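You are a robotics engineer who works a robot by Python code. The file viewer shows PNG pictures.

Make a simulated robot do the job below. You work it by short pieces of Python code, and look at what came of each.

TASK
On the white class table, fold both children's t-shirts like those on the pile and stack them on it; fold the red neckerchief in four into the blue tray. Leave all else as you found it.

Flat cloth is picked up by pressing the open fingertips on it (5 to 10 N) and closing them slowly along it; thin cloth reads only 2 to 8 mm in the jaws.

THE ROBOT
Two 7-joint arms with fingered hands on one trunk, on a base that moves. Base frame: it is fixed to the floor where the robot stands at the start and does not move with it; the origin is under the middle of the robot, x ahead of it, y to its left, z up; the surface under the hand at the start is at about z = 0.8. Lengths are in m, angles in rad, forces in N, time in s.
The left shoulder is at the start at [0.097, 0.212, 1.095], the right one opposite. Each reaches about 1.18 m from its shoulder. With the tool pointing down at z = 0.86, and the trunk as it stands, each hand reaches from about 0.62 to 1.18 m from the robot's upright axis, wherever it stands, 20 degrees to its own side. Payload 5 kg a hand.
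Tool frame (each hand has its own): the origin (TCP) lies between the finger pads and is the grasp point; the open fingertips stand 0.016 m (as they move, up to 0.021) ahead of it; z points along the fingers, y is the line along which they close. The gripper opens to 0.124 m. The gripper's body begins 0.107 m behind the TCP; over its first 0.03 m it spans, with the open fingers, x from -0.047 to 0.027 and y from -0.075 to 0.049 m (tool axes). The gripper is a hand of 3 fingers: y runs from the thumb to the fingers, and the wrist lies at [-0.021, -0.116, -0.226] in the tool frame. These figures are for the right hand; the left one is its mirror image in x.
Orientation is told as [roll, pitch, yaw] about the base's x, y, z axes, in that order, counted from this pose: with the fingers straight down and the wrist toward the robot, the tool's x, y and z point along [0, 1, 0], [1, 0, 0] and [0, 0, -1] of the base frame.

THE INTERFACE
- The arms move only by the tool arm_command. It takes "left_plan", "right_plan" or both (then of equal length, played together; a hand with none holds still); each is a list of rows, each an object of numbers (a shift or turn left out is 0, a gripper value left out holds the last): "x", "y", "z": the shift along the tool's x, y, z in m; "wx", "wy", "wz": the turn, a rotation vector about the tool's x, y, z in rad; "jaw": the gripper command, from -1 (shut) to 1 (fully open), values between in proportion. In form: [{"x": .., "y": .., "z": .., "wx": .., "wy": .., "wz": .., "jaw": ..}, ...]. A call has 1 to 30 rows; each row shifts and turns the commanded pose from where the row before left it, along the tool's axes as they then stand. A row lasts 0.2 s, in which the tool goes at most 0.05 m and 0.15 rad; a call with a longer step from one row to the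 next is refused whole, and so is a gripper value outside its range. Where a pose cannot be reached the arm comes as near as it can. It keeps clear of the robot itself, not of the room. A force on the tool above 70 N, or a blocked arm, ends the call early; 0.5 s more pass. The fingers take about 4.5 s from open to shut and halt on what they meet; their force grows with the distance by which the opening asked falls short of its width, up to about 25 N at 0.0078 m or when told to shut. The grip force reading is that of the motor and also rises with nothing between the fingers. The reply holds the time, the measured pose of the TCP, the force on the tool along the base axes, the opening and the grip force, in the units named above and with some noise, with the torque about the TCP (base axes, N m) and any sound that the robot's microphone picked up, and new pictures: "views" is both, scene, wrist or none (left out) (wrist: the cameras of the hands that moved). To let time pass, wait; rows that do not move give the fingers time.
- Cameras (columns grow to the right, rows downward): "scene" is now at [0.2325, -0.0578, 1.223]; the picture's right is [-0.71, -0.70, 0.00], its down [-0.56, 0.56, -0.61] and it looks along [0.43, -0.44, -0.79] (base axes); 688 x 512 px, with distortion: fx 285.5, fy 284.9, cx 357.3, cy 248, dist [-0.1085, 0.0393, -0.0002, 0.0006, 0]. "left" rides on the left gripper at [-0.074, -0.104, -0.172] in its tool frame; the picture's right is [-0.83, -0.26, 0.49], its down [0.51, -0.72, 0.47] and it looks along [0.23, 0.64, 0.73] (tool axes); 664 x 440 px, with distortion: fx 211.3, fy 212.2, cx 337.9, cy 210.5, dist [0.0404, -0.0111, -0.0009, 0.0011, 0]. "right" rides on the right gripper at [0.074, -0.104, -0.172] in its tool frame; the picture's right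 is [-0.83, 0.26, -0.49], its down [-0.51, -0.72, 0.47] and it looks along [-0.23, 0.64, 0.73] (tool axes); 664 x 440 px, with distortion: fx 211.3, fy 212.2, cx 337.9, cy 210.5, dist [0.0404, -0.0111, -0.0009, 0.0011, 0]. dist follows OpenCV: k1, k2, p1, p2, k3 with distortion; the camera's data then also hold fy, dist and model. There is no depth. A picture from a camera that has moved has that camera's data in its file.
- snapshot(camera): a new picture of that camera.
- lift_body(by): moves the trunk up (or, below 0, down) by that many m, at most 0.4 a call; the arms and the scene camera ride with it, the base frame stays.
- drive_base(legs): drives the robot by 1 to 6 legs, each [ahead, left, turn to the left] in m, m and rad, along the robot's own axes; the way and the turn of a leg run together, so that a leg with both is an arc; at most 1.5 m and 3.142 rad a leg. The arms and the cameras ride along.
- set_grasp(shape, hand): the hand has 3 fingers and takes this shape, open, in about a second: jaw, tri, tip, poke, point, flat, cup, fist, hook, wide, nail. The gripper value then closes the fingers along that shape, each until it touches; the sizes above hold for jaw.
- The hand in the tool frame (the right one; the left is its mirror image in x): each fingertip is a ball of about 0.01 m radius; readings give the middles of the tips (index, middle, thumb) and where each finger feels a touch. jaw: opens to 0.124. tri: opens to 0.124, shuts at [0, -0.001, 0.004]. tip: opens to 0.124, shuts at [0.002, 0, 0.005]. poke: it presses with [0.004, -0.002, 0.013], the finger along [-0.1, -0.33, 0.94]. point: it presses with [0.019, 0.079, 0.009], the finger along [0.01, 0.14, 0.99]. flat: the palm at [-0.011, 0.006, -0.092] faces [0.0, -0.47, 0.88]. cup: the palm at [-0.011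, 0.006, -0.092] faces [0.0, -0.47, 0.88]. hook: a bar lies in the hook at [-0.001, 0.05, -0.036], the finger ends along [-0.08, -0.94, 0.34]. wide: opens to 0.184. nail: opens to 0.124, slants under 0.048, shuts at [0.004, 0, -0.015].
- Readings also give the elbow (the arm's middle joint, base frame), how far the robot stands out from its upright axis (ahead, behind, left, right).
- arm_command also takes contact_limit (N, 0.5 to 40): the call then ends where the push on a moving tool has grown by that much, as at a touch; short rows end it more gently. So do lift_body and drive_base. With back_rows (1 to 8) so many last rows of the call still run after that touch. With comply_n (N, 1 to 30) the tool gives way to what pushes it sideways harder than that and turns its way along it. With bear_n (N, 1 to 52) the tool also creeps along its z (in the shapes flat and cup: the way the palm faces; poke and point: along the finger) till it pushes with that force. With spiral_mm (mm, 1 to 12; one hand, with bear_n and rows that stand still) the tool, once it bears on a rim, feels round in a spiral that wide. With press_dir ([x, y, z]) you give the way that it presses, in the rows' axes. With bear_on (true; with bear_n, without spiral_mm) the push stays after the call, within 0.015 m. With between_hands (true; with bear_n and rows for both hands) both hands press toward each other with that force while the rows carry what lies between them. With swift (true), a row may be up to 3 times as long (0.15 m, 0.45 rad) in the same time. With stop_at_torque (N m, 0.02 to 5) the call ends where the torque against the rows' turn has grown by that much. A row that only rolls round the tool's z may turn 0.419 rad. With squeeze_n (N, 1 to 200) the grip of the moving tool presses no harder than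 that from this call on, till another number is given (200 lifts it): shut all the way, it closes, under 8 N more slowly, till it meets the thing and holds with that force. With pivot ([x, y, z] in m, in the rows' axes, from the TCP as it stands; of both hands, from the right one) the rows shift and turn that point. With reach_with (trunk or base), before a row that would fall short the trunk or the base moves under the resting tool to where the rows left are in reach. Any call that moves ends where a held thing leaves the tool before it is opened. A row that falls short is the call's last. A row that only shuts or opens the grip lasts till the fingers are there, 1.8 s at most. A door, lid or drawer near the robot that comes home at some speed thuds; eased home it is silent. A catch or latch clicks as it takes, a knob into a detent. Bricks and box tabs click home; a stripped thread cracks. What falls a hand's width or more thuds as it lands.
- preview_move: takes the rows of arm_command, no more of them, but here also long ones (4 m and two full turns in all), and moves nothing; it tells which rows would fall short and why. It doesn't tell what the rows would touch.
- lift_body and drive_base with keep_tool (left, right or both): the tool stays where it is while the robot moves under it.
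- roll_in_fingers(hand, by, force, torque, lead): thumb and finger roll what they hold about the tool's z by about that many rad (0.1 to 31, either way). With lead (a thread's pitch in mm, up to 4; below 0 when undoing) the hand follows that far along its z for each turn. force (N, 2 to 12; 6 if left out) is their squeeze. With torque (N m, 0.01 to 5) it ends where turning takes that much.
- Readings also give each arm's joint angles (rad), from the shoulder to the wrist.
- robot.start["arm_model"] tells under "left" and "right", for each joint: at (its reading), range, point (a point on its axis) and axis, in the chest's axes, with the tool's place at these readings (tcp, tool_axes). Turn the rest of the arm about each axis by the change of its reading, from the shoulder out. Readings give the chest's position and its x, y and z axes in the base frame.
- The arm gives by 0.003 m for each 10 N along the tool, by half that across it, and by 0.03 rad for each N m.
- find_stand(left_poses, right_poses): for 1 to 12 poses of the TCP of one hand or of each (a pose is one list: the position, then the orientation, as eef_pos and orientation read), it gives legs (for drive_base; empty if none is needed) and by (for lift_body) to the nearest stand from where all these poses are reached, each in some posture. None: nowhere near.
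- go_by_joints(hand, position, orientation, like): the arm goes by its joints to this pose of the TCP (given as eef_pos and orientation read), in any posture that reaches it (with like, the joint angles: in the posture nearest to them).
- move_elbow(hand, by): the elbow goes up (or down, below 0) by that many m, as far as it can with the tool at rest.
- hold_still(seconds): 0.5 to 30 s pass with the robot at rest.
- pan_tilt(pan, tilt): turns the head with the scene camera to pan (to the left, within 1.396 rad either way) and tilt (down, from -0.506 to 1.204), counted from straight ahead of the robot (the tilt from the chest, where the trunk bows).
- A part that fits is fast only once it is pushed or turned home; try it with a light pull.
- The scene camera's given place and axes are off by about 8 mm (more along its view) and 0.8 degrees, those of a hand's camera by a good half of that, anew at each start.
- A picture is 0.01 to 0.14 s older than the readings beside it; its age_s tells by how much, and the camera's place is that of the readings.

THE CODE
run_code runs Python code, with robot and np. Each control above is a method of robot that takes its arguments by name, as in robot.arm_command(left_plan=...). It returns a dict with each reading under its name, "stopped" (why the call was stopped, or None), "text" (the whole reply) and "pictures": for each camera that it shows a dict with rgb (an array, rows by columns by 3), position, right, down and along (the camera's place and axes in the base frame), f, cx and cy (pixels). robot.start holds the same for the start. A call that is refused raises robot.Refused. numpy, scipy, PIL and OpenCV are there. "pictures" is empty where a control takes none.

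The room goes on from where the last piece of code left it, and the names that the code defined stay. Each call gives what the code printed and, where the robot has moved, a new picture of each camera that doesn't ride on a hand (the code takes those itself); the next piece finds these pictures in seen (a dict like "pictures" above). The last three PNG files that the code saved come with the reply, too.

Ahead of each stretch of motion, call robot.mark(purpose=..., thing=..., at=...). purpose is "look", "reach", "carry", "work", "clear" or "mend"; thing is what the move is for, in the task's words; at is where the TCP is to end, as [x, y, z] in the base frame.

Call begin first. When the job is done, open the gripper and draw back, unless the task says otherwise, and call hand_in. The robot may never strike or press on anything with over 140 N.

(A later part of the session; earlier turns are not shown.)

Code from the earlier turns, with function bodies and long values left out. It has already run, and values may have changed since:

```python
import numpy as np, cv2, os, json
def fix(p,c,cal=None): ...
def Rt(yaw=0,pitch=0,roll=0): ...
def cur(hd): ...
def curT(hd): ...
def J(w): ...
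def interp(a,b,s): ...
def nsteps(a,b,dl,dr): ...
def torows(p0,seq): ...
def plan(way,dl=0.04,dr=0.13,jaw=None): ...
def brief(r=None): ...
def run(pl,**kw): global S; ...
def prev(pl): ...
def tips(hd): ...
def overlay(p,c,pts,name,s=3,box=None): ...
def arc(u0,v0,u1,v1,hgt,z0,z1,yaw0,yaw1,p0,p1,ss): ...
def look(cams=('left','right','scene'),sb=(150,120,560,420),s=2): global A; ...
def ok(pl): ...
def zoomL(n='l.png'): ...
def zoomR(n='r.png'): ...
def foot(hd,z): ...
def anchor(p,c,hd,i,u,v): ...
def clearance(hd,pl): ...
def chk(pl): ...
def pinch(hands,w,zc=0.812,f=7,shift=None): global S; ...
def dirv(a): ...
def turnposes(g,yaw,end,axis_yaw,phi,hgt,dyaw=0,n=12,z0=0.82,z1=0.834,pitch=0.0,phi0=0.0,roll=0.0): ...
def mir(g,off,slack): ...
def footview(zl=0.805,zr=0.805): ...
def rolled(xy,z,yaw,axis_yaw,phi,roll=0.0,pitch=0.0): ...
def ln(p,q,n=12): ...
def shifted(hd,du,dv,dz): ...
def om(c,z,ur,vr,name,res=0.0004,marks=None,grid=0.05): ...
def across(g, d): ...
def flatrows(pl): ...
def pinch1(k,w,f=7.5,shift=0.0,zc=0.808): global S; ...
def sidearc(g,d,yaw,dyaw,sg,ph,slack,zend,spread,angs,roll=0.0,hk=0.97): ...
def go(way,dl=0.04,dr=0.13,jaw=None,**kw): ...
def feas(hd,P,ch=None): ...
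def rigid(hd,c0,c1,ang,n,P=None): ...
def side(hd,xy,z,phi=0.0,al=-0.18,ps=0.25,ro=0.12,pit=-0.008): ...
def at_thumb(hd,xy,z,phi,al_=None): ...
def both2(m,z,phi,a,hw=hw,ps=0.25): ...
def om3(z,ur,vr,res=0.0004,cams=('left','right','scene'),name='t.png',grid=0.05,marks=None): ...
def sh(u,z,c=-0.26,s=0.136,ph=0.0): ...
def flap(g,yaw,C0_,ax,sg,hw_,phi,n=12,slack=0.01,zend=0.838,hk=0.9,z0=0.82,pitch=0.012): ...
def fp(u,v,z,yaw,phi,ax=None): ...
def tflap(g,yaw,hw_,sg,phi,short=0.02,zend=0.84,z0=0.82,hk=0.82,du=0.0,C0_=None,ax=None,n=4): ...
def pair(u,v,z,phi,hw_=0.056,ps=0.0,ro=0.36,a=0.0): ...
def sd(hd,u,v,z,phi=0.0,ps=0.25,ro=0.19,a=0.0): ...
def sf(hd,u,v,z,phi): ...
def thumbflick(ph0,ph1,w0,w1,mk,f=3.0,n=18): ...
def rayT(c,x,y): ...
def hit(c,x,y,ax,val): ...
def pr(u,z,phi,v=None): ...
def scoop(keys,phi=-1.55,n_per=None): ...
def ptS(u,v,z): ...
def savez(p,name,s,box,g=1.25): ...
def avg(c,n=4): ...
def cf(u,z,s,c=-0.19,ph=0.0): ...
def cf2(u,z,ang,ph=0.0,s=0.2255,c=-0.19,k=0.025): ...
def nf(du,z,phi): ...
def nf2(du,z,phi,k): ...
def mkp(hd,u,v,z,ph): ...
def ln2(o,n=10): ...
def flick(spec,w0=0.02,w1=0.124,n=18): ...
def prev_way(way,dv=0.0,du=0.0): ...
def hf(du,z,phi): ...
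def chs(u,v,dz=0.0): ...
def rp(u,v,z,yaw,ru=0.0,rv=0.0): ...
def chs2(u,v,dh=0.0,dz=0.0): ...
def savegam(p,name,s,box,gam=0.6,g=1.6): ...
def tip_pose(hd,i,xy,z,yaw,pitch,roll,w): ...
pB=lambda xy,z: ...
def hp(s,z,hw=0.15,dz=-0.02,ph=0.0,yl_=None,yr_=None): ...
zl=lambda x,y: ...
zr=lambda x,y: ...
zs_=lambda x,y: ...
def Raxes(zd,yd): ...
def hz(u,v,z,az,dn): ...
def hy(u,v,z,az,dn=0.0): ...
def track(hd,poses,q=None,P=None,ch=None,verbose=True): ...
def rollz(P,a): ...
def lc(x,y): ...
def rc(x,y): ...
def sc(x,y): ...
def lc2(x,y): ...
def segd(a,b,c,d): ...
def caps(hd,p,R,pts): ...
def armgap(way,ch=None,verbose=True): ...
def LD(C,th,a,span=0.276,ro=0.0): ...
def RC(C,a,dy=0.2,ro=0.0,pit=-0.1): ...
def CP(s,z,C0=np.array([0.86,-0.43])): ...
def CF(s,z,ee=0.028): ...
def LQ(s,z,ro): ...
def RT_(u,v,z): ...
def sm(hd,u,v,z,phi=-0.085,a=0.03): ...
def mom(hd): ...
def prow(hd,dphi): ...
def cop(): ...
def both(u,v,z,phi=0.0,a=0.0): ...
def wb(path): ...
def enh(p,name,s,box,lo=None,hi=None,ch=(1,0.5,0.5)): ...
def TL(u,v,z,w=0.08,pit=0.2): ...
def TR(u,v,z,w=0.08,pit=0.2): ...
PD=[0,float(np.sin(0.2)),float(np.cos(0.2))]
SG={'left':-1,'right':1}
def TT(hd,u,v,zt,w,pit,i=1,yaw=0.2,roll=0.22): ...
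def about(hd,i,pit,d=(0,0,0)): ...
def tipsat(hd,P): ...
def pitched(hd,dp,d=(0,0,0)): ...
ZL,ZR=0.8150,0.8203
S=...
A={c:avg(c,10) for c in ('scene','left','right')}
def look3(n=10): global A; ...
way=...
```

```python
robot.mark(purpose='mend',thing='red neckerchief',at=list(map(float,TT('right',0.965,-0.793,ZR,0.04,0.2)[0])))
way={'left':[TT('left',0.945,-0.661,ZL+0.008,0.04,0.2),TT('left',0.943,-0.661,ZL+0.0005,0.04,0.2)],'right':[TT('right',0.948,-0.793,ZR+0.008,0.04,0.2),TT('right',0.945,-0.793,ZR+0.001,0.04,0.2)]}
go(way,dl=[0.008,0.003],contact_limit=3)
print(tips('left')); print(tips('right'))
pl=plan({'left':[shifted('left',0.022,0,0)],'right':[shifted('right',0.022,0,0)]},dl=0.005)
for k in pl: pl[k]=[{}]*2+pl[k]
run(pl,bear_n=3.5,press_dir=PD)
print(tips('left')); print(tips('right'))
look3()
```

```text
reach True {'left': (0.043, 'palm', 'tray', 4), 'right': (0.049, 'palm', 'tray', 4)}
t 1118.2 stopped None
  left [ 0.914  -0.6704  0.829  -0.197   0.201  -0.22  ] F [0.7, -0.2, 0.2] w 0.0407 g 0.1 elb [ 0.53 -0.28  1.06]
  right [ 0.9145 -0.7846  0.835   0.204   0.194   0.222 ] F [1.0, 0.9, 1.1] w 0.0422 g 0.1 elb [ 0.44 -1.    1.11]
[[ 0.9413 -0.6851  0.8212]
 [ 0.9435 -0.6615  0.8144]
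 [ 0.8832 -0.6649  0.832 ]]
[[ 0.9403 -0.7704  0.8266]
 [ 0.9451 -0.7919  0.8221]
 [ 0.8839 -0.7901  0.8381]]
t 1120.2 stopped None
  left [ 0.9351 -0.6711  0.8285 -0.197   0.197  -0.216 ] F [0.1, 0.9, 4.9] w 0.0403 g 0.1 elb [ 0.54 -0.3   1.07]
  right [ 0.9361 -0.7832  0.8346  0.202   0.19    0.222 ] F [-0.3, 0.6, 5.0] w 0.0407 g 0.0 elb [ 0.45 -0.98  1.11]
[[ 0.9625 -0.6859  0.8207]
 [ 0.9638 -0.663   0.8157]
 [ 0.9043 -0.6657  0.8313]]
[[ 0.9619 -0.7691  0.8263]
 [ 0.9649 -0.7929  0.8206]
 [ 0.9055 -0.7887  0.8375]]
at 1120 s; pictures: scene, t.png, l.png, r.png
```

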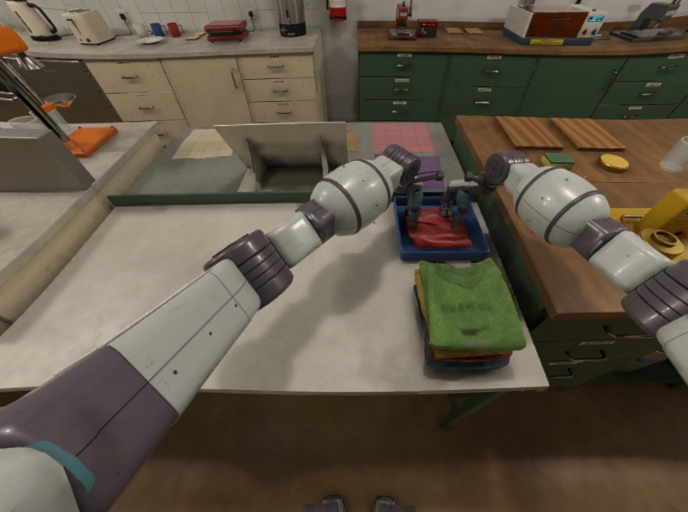

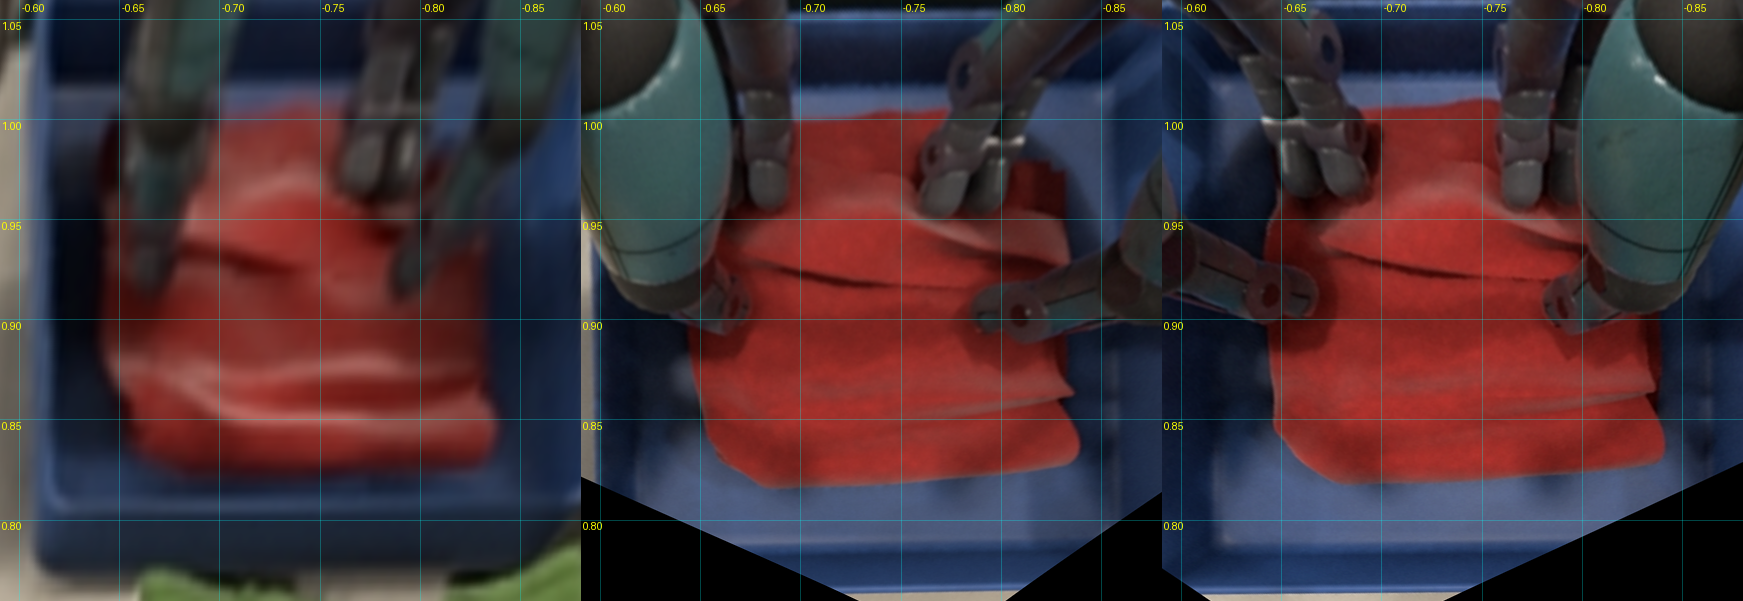

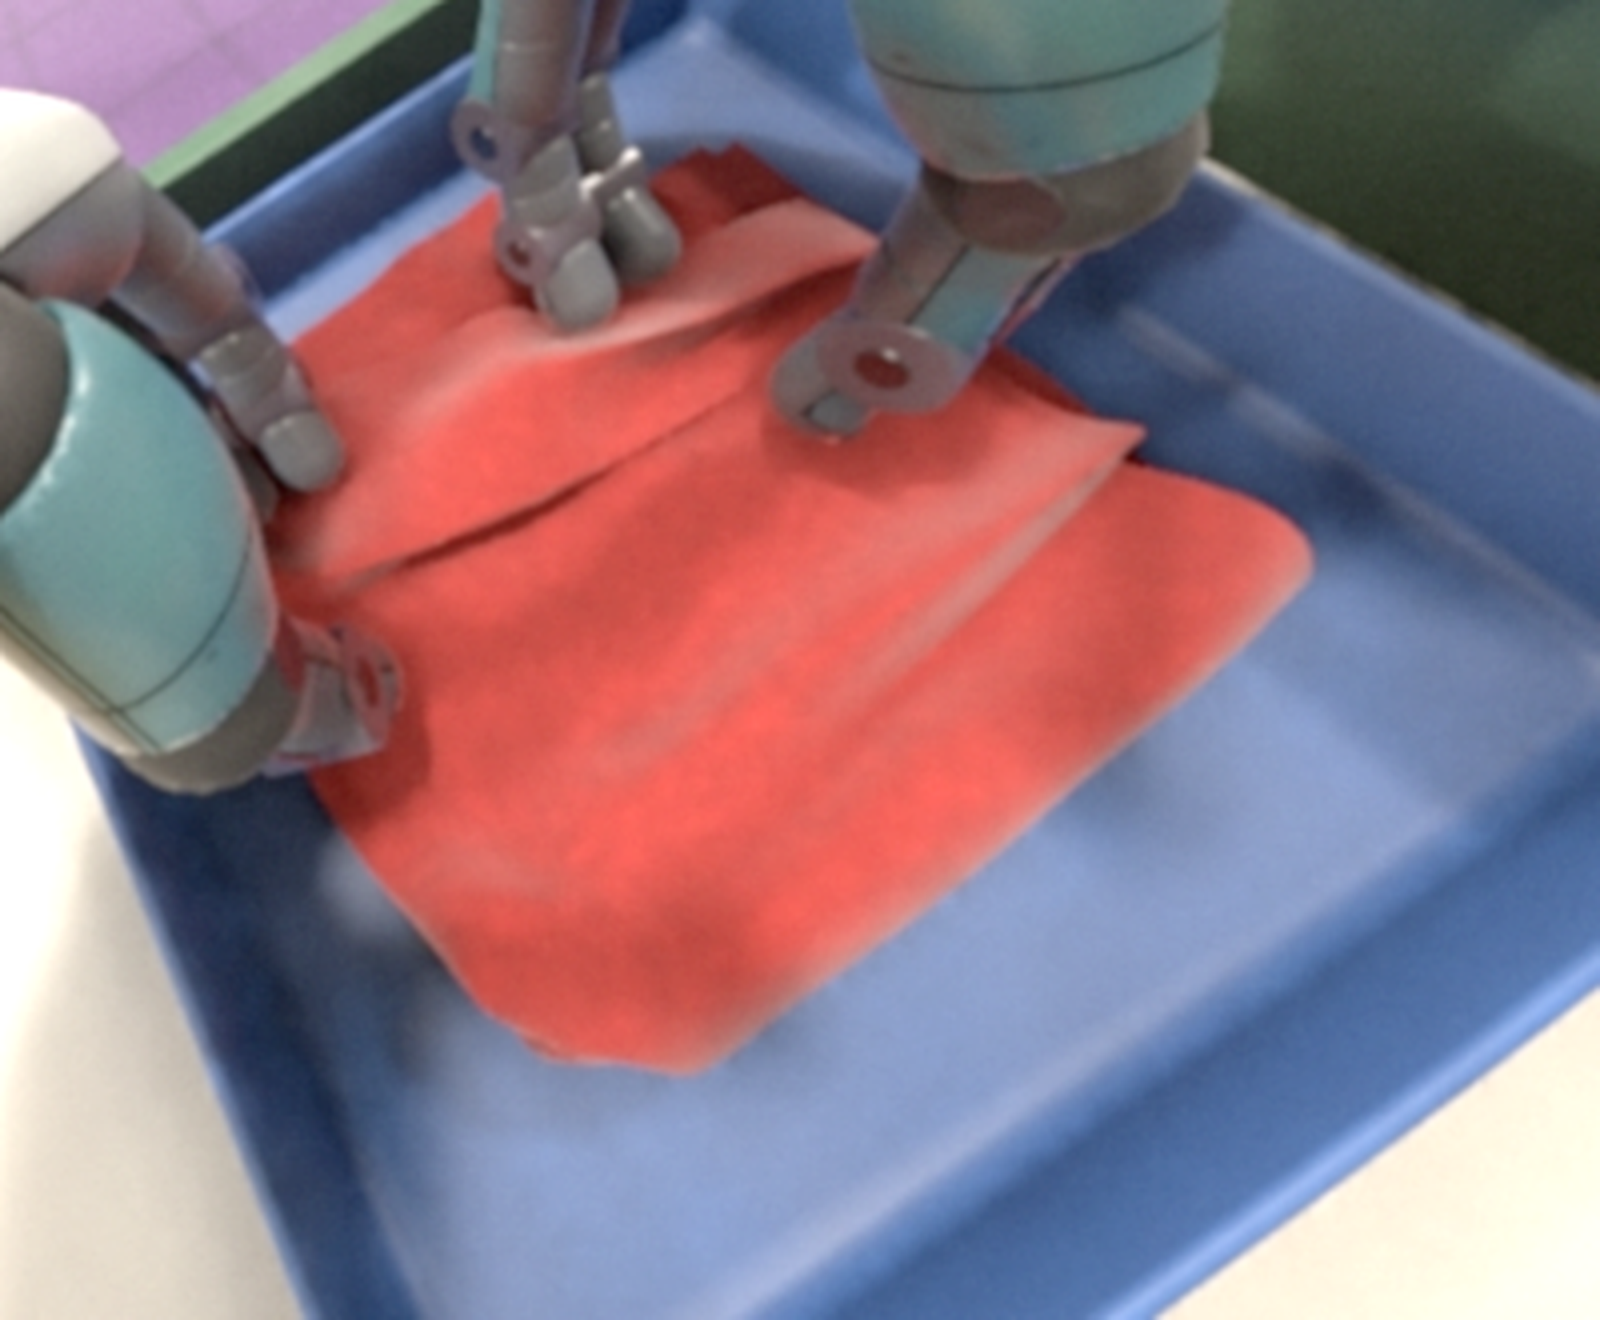

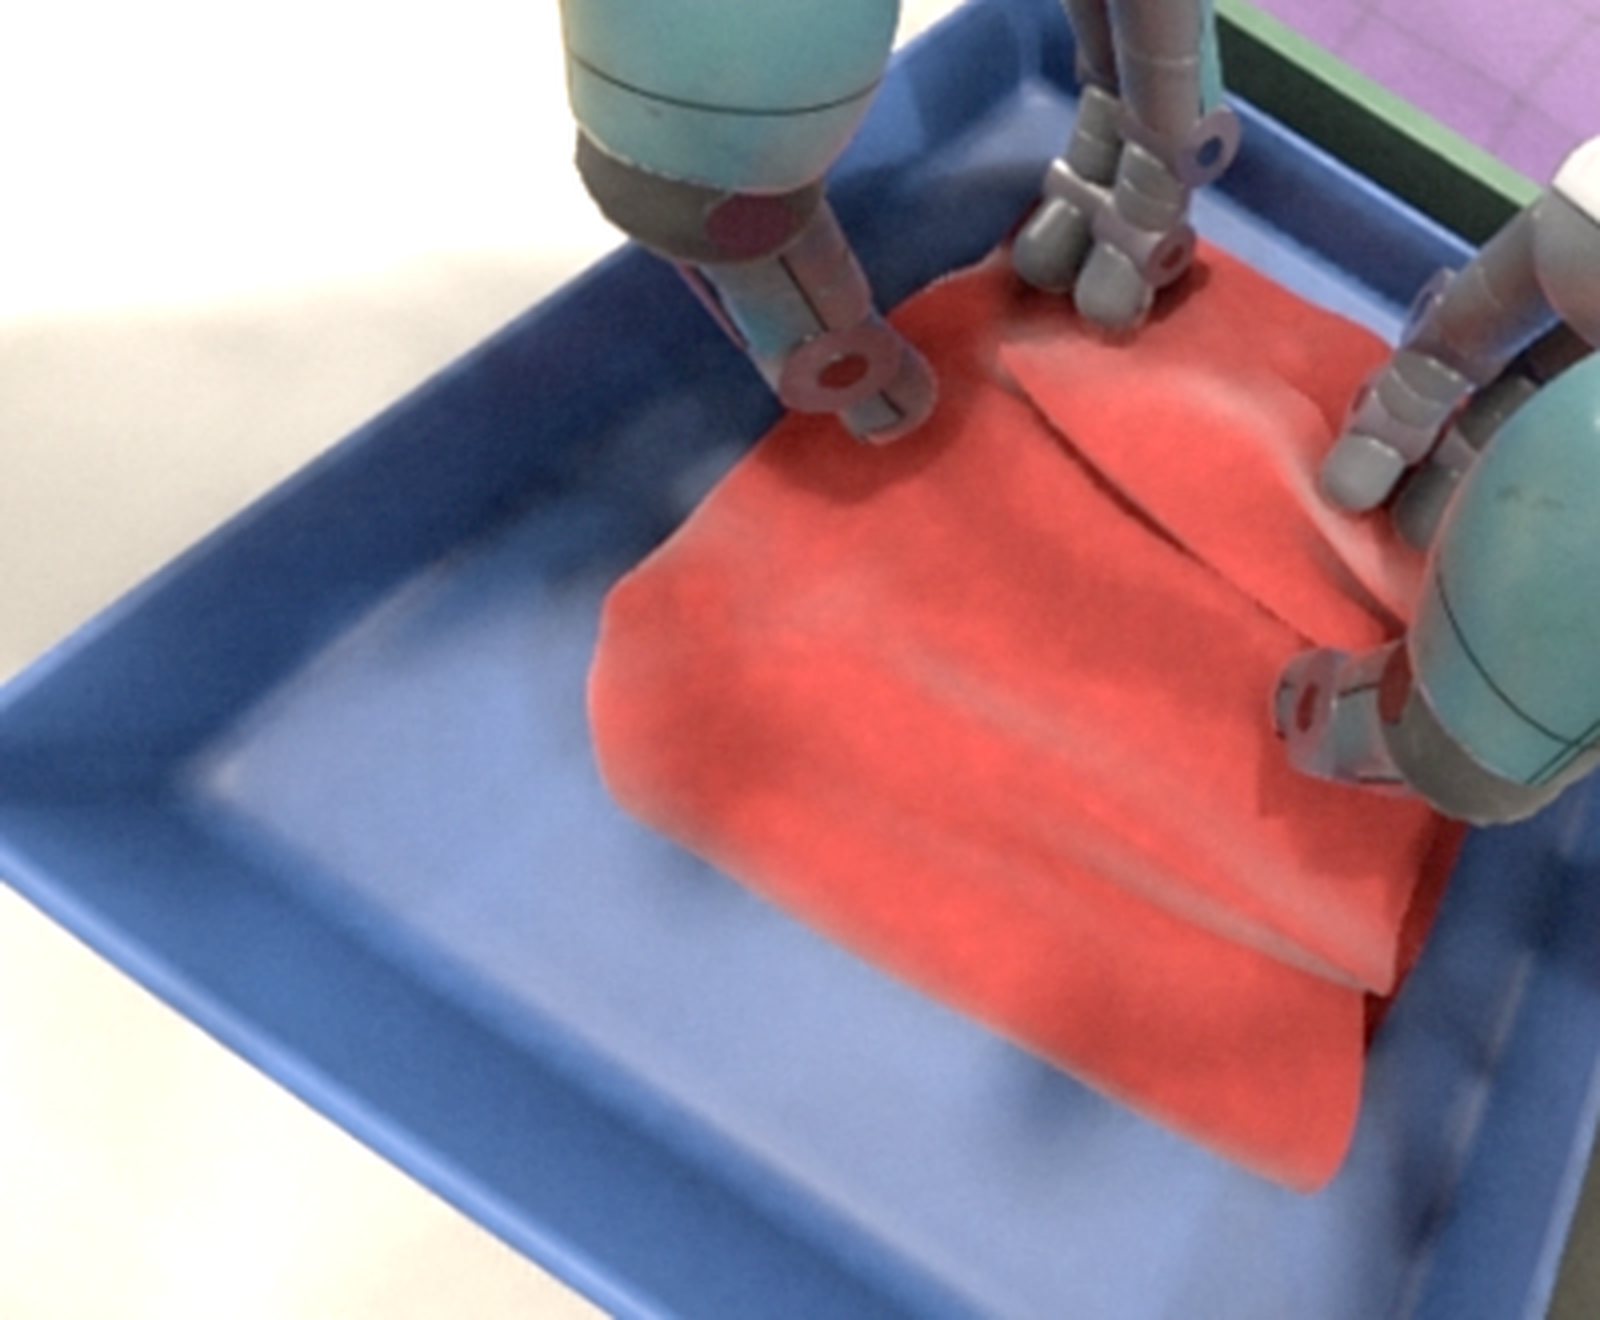

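```python
M0={k:mom(k) for k in SG}
go({'left':[about('left',1,-0.02)],'right':[about('right',1,-0.045)]},dl=0.01,dr=0.05)
cop()
def opening_rows(hd,w0,w1,p1,n):
    p,R=cur(hd); c=curT(hd); t=np.array(S[hd+'_fingertips'][1]); X=p+R@t; seq=[]; ws=[]
    for i in range(n):
        f=(i+1)/n; w=w0+(w1-w0)*f; R2=Rt(c[3],c[4]+(p1-c[4])*f,c[5]); seq.append((X-R2@(t+np.array([0,(w-w0)/2,0])),R2)); ws.append(w)
    rows=torows((p,R),seq)
    for r_,w in zip(rows,ws): r_['jaw']=float(J(w))
    return rows
pl={'left_plan':opening_rows('left',0.04,0.068,-0.015,7),'right_plan':opening_rows('right',0.04,0.068,-0.035,7)}
run(pl,bear_n=4.5)
cop(); look3()
```

```text
reach True {'left': (0.034, 'palm', 'tray', 4), 'right': (0.039, 'palm', 'tray', 4)}
t 1121.8 stopped None
  left [ 0.9328 -0.6704  0.8237 -0.199  -0.025  -0.215 ] F [0.1, -1.0, 5.2] w 0.041 g 0.1 elb [ 0.52 -0.26  1.04]
  right [ 0.9335 -0.7839  0.829   0.201  -0.047   0.222 ] F [0.2, 0.5, 5.4] w 0.041 g 0.1 elb [ 0.41 -1.01  1.09]
left dM [ 0.056 -0.074 -0.04 ] dF [ 0.79 -1.73  0.3 ] cop u 0.2451 None
[[ 0.9611 -0.6854  0.8227]
 [ 0.9674 -0.663   0.8149]
 [ 0.9022 -0.6649  0.8196]]
right dM [-0.011 -0.071 -0.04 ] dF [0.5  0.12 0.4 ] cop u 0.178 None
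[[ 0.9605 -0.7696  0.8275]
 [ 0.9668 -0.7908  0.8222]
 [ 0.903  -0.7894  0.8245]]
t 1123.7 stopped None
  left [ 0.9199 -0.6675  0.8231 -0.198  -0.016  -0.217 ] F [0.0, 0.4, 4.3] w 0.0673 g 0.1 elb [ 0.51 -0.25  1.03]
  right [ 0.9204 -0.7869  0.8281  0.2    -0.035   0.223 ] F [-0.1, 0.1, 4.8] w 0.0684 g 0.1 elb [ 0.4  -1.02  1.09]
left dM [ 0.019 -0.09  -0.02 ] dF [ 0.12 -0.5  -0.6 ] cop u -0.1503 None
[[ 0.9601 -0.6847  0.8206]
 [ 0.9666 -0.6633  0.8156]
 [ 0.8755 -0.659   0.8181]]
right dM [ 0.052 -0.042  0.   ] dF [ 0.39 -0.37 -0.2 ] cop u -0.2104 None
[[ 0.9606 -0.7694  0.8268]
 [ 0.9696 -0.791   0.8212]
 [ 0.8773 -0.7953  0.8234]]
at 1124 s; pictures: scene, t.png, l.png, r.png
```

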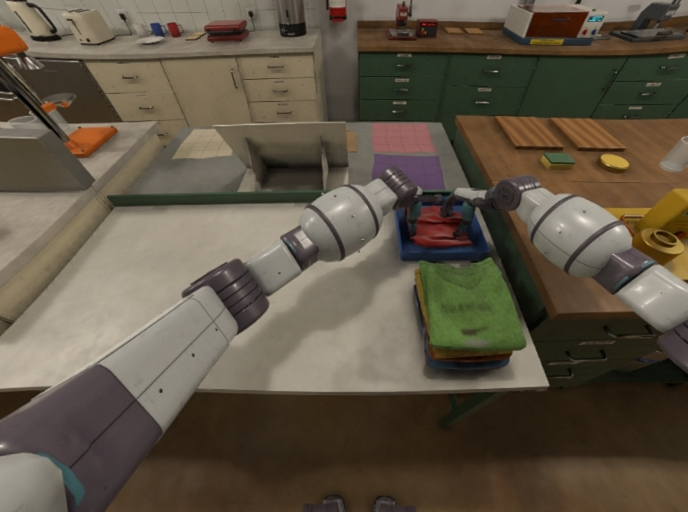

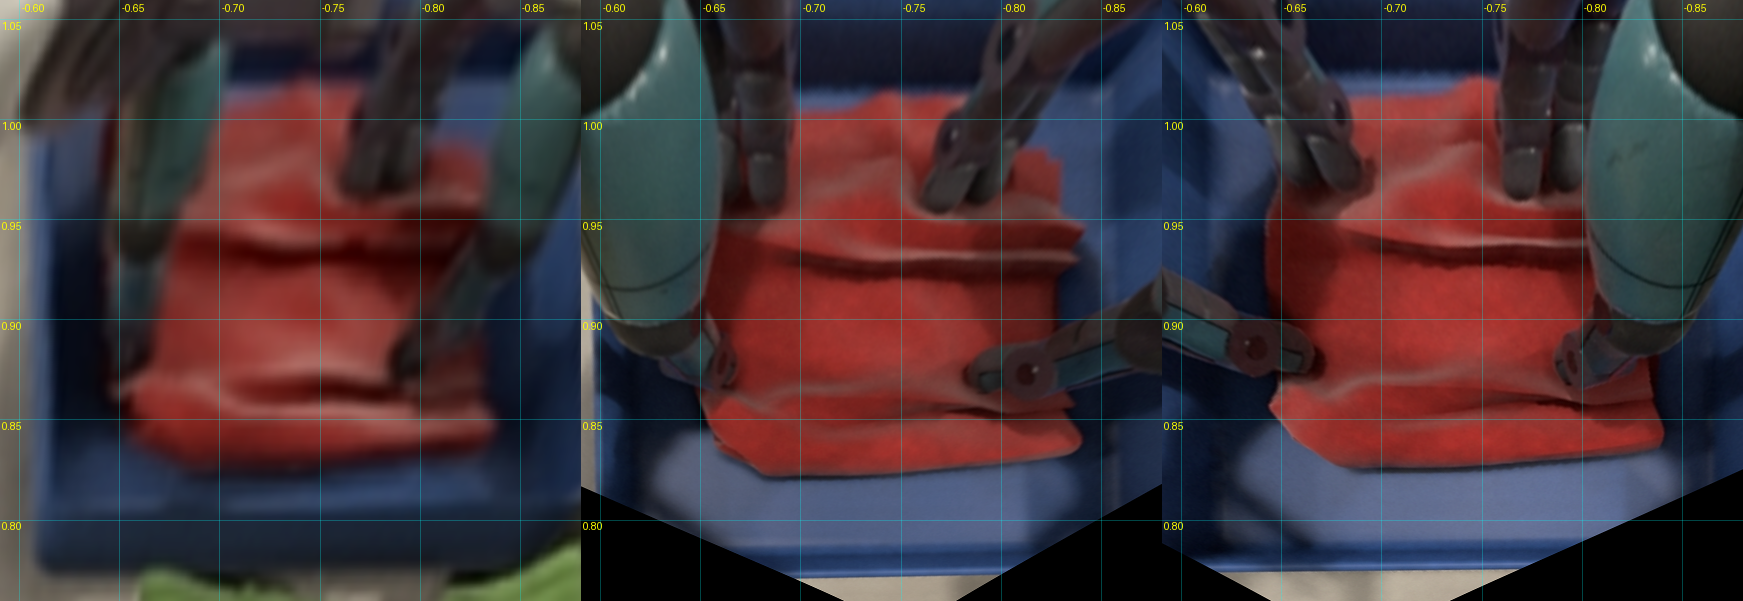

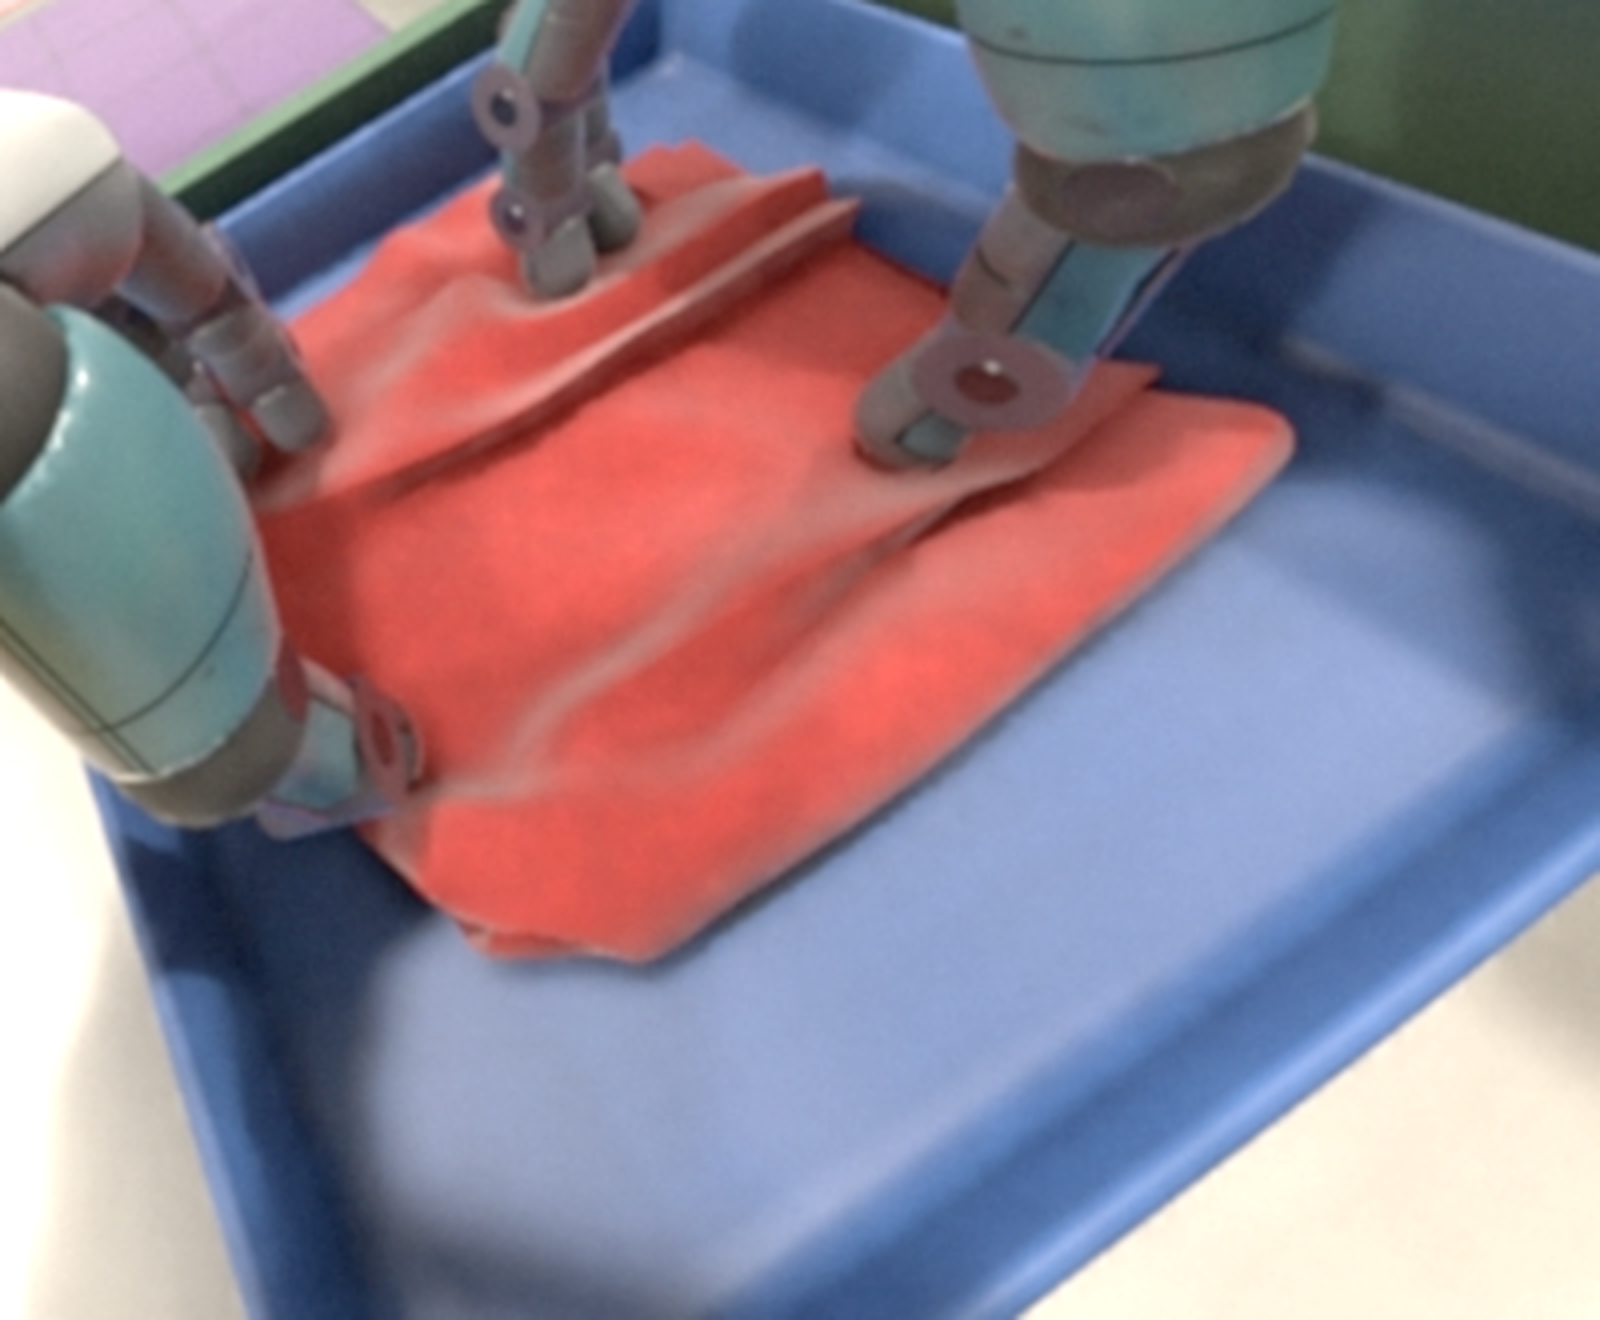

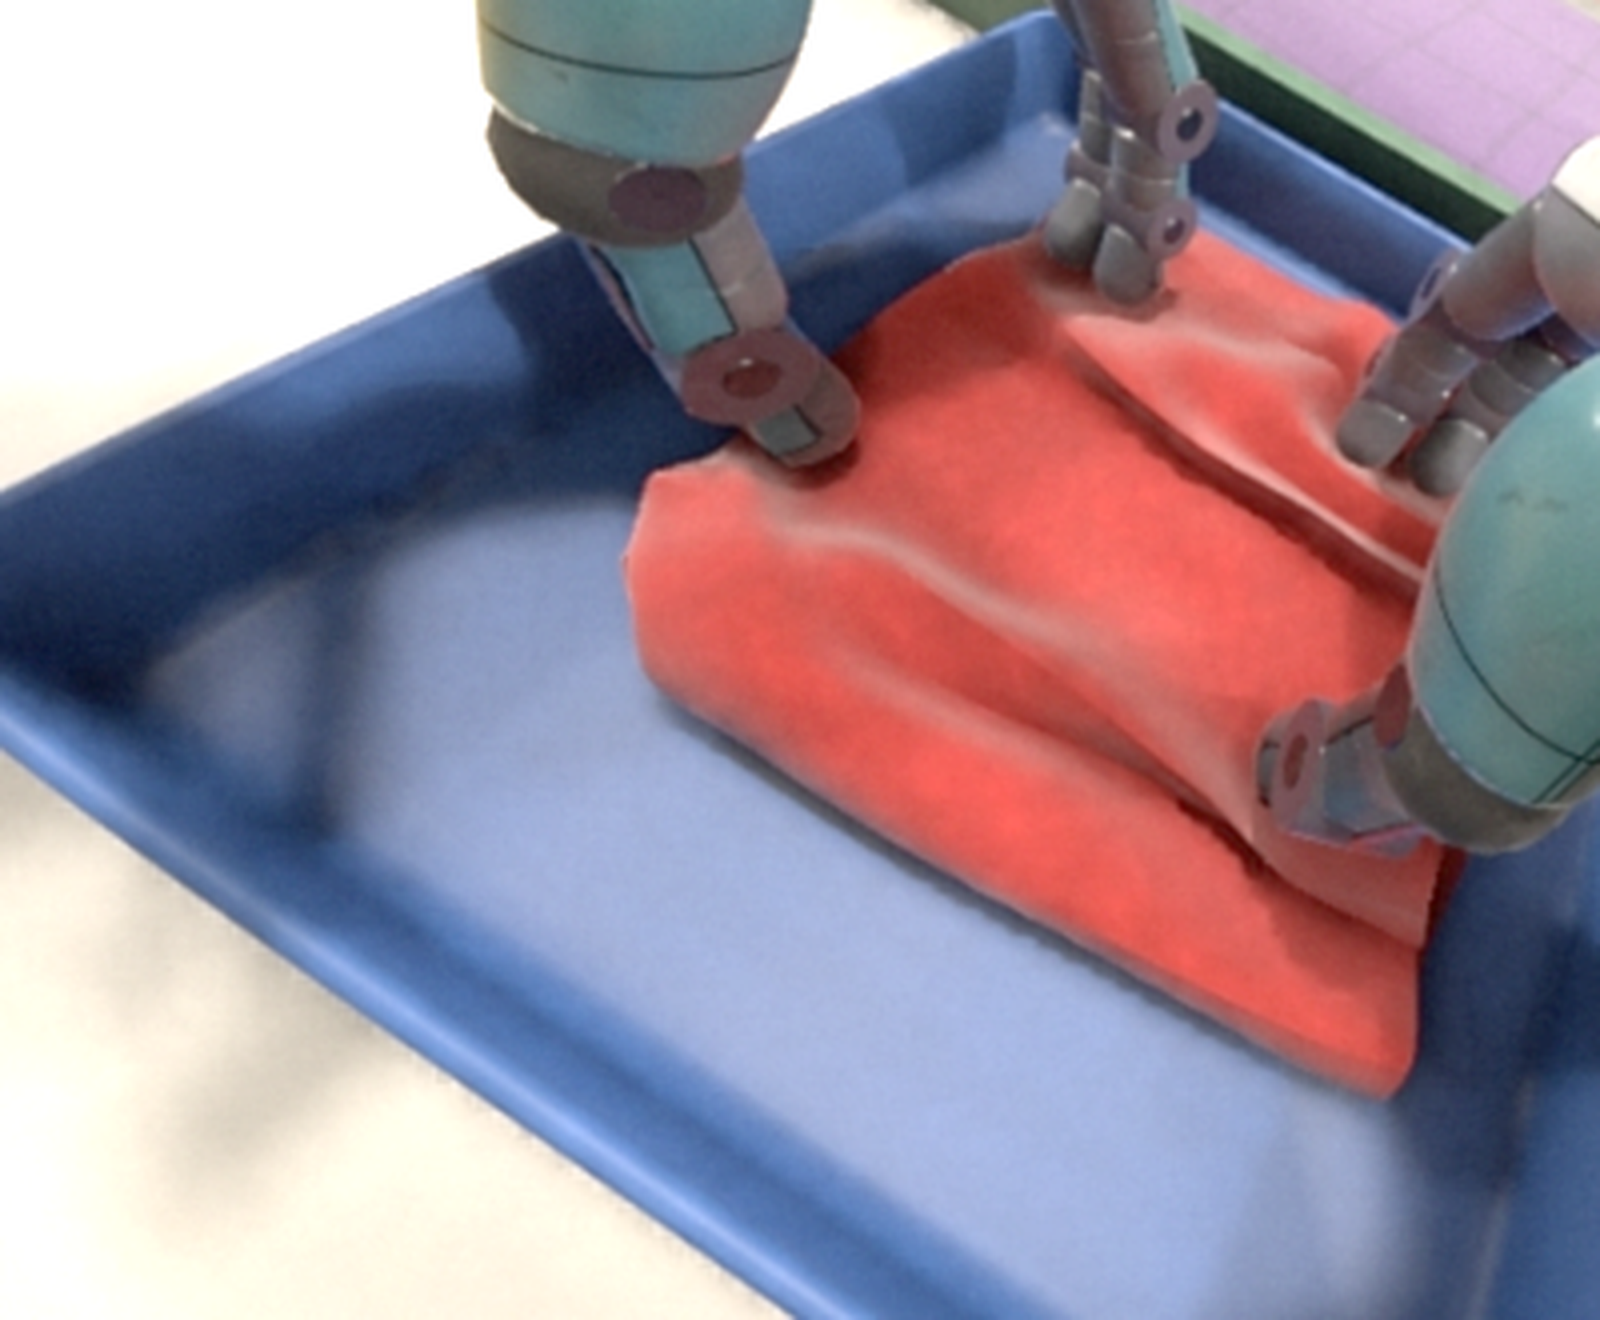

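```python
pl={'left_plan':opening_rows('left',0.068,0.095,-0.024,7),'right_plan':opening_rows('right',0.068,0.095,-0.037,7)}
run(pl,bear_n=4.5)
cop(); look3()
```

```text
t 1125.7 stopped None
  left [ 0.9066 -0.6651  0.8224 -0.199  -0.017  -0.217 ] F [1.5, -0.7, 3.6] w 0.0954 g 0.1 elb [ 0.51 -0.25  1.02]
  right [ 0.9068 -0.7894  0.8278  0.2    -0.036   0.225 ] F [0.7, 0.9, 3.4] w 0.0977 g 0.9 elb [ 0.39 -1.03  1.09]
left dM [-0.016 -0.062 -0.03 ] dF [ 1.94 -0.87 -1.3 ] cop u -0.0478 None
[[ 0.9604 -0.6865  0.8201]
 [ 0.9675 -0.6627  0.8153]
 [ 0.8502 -0.6542  0.8187]]
right dM [ 0.075 -0.021  0.   ] dF [ 0.78  0.69 -1.6 ] cop u -0.0128 None
[[ 0.9612 -0.7686  0.8273]
 [ 0.9689 -0.7915  0.8214]
 [ 0.8459 -0.8004  0.8224]]
at 1126 s; pictures: scene, t.png, l.png, r.png
```

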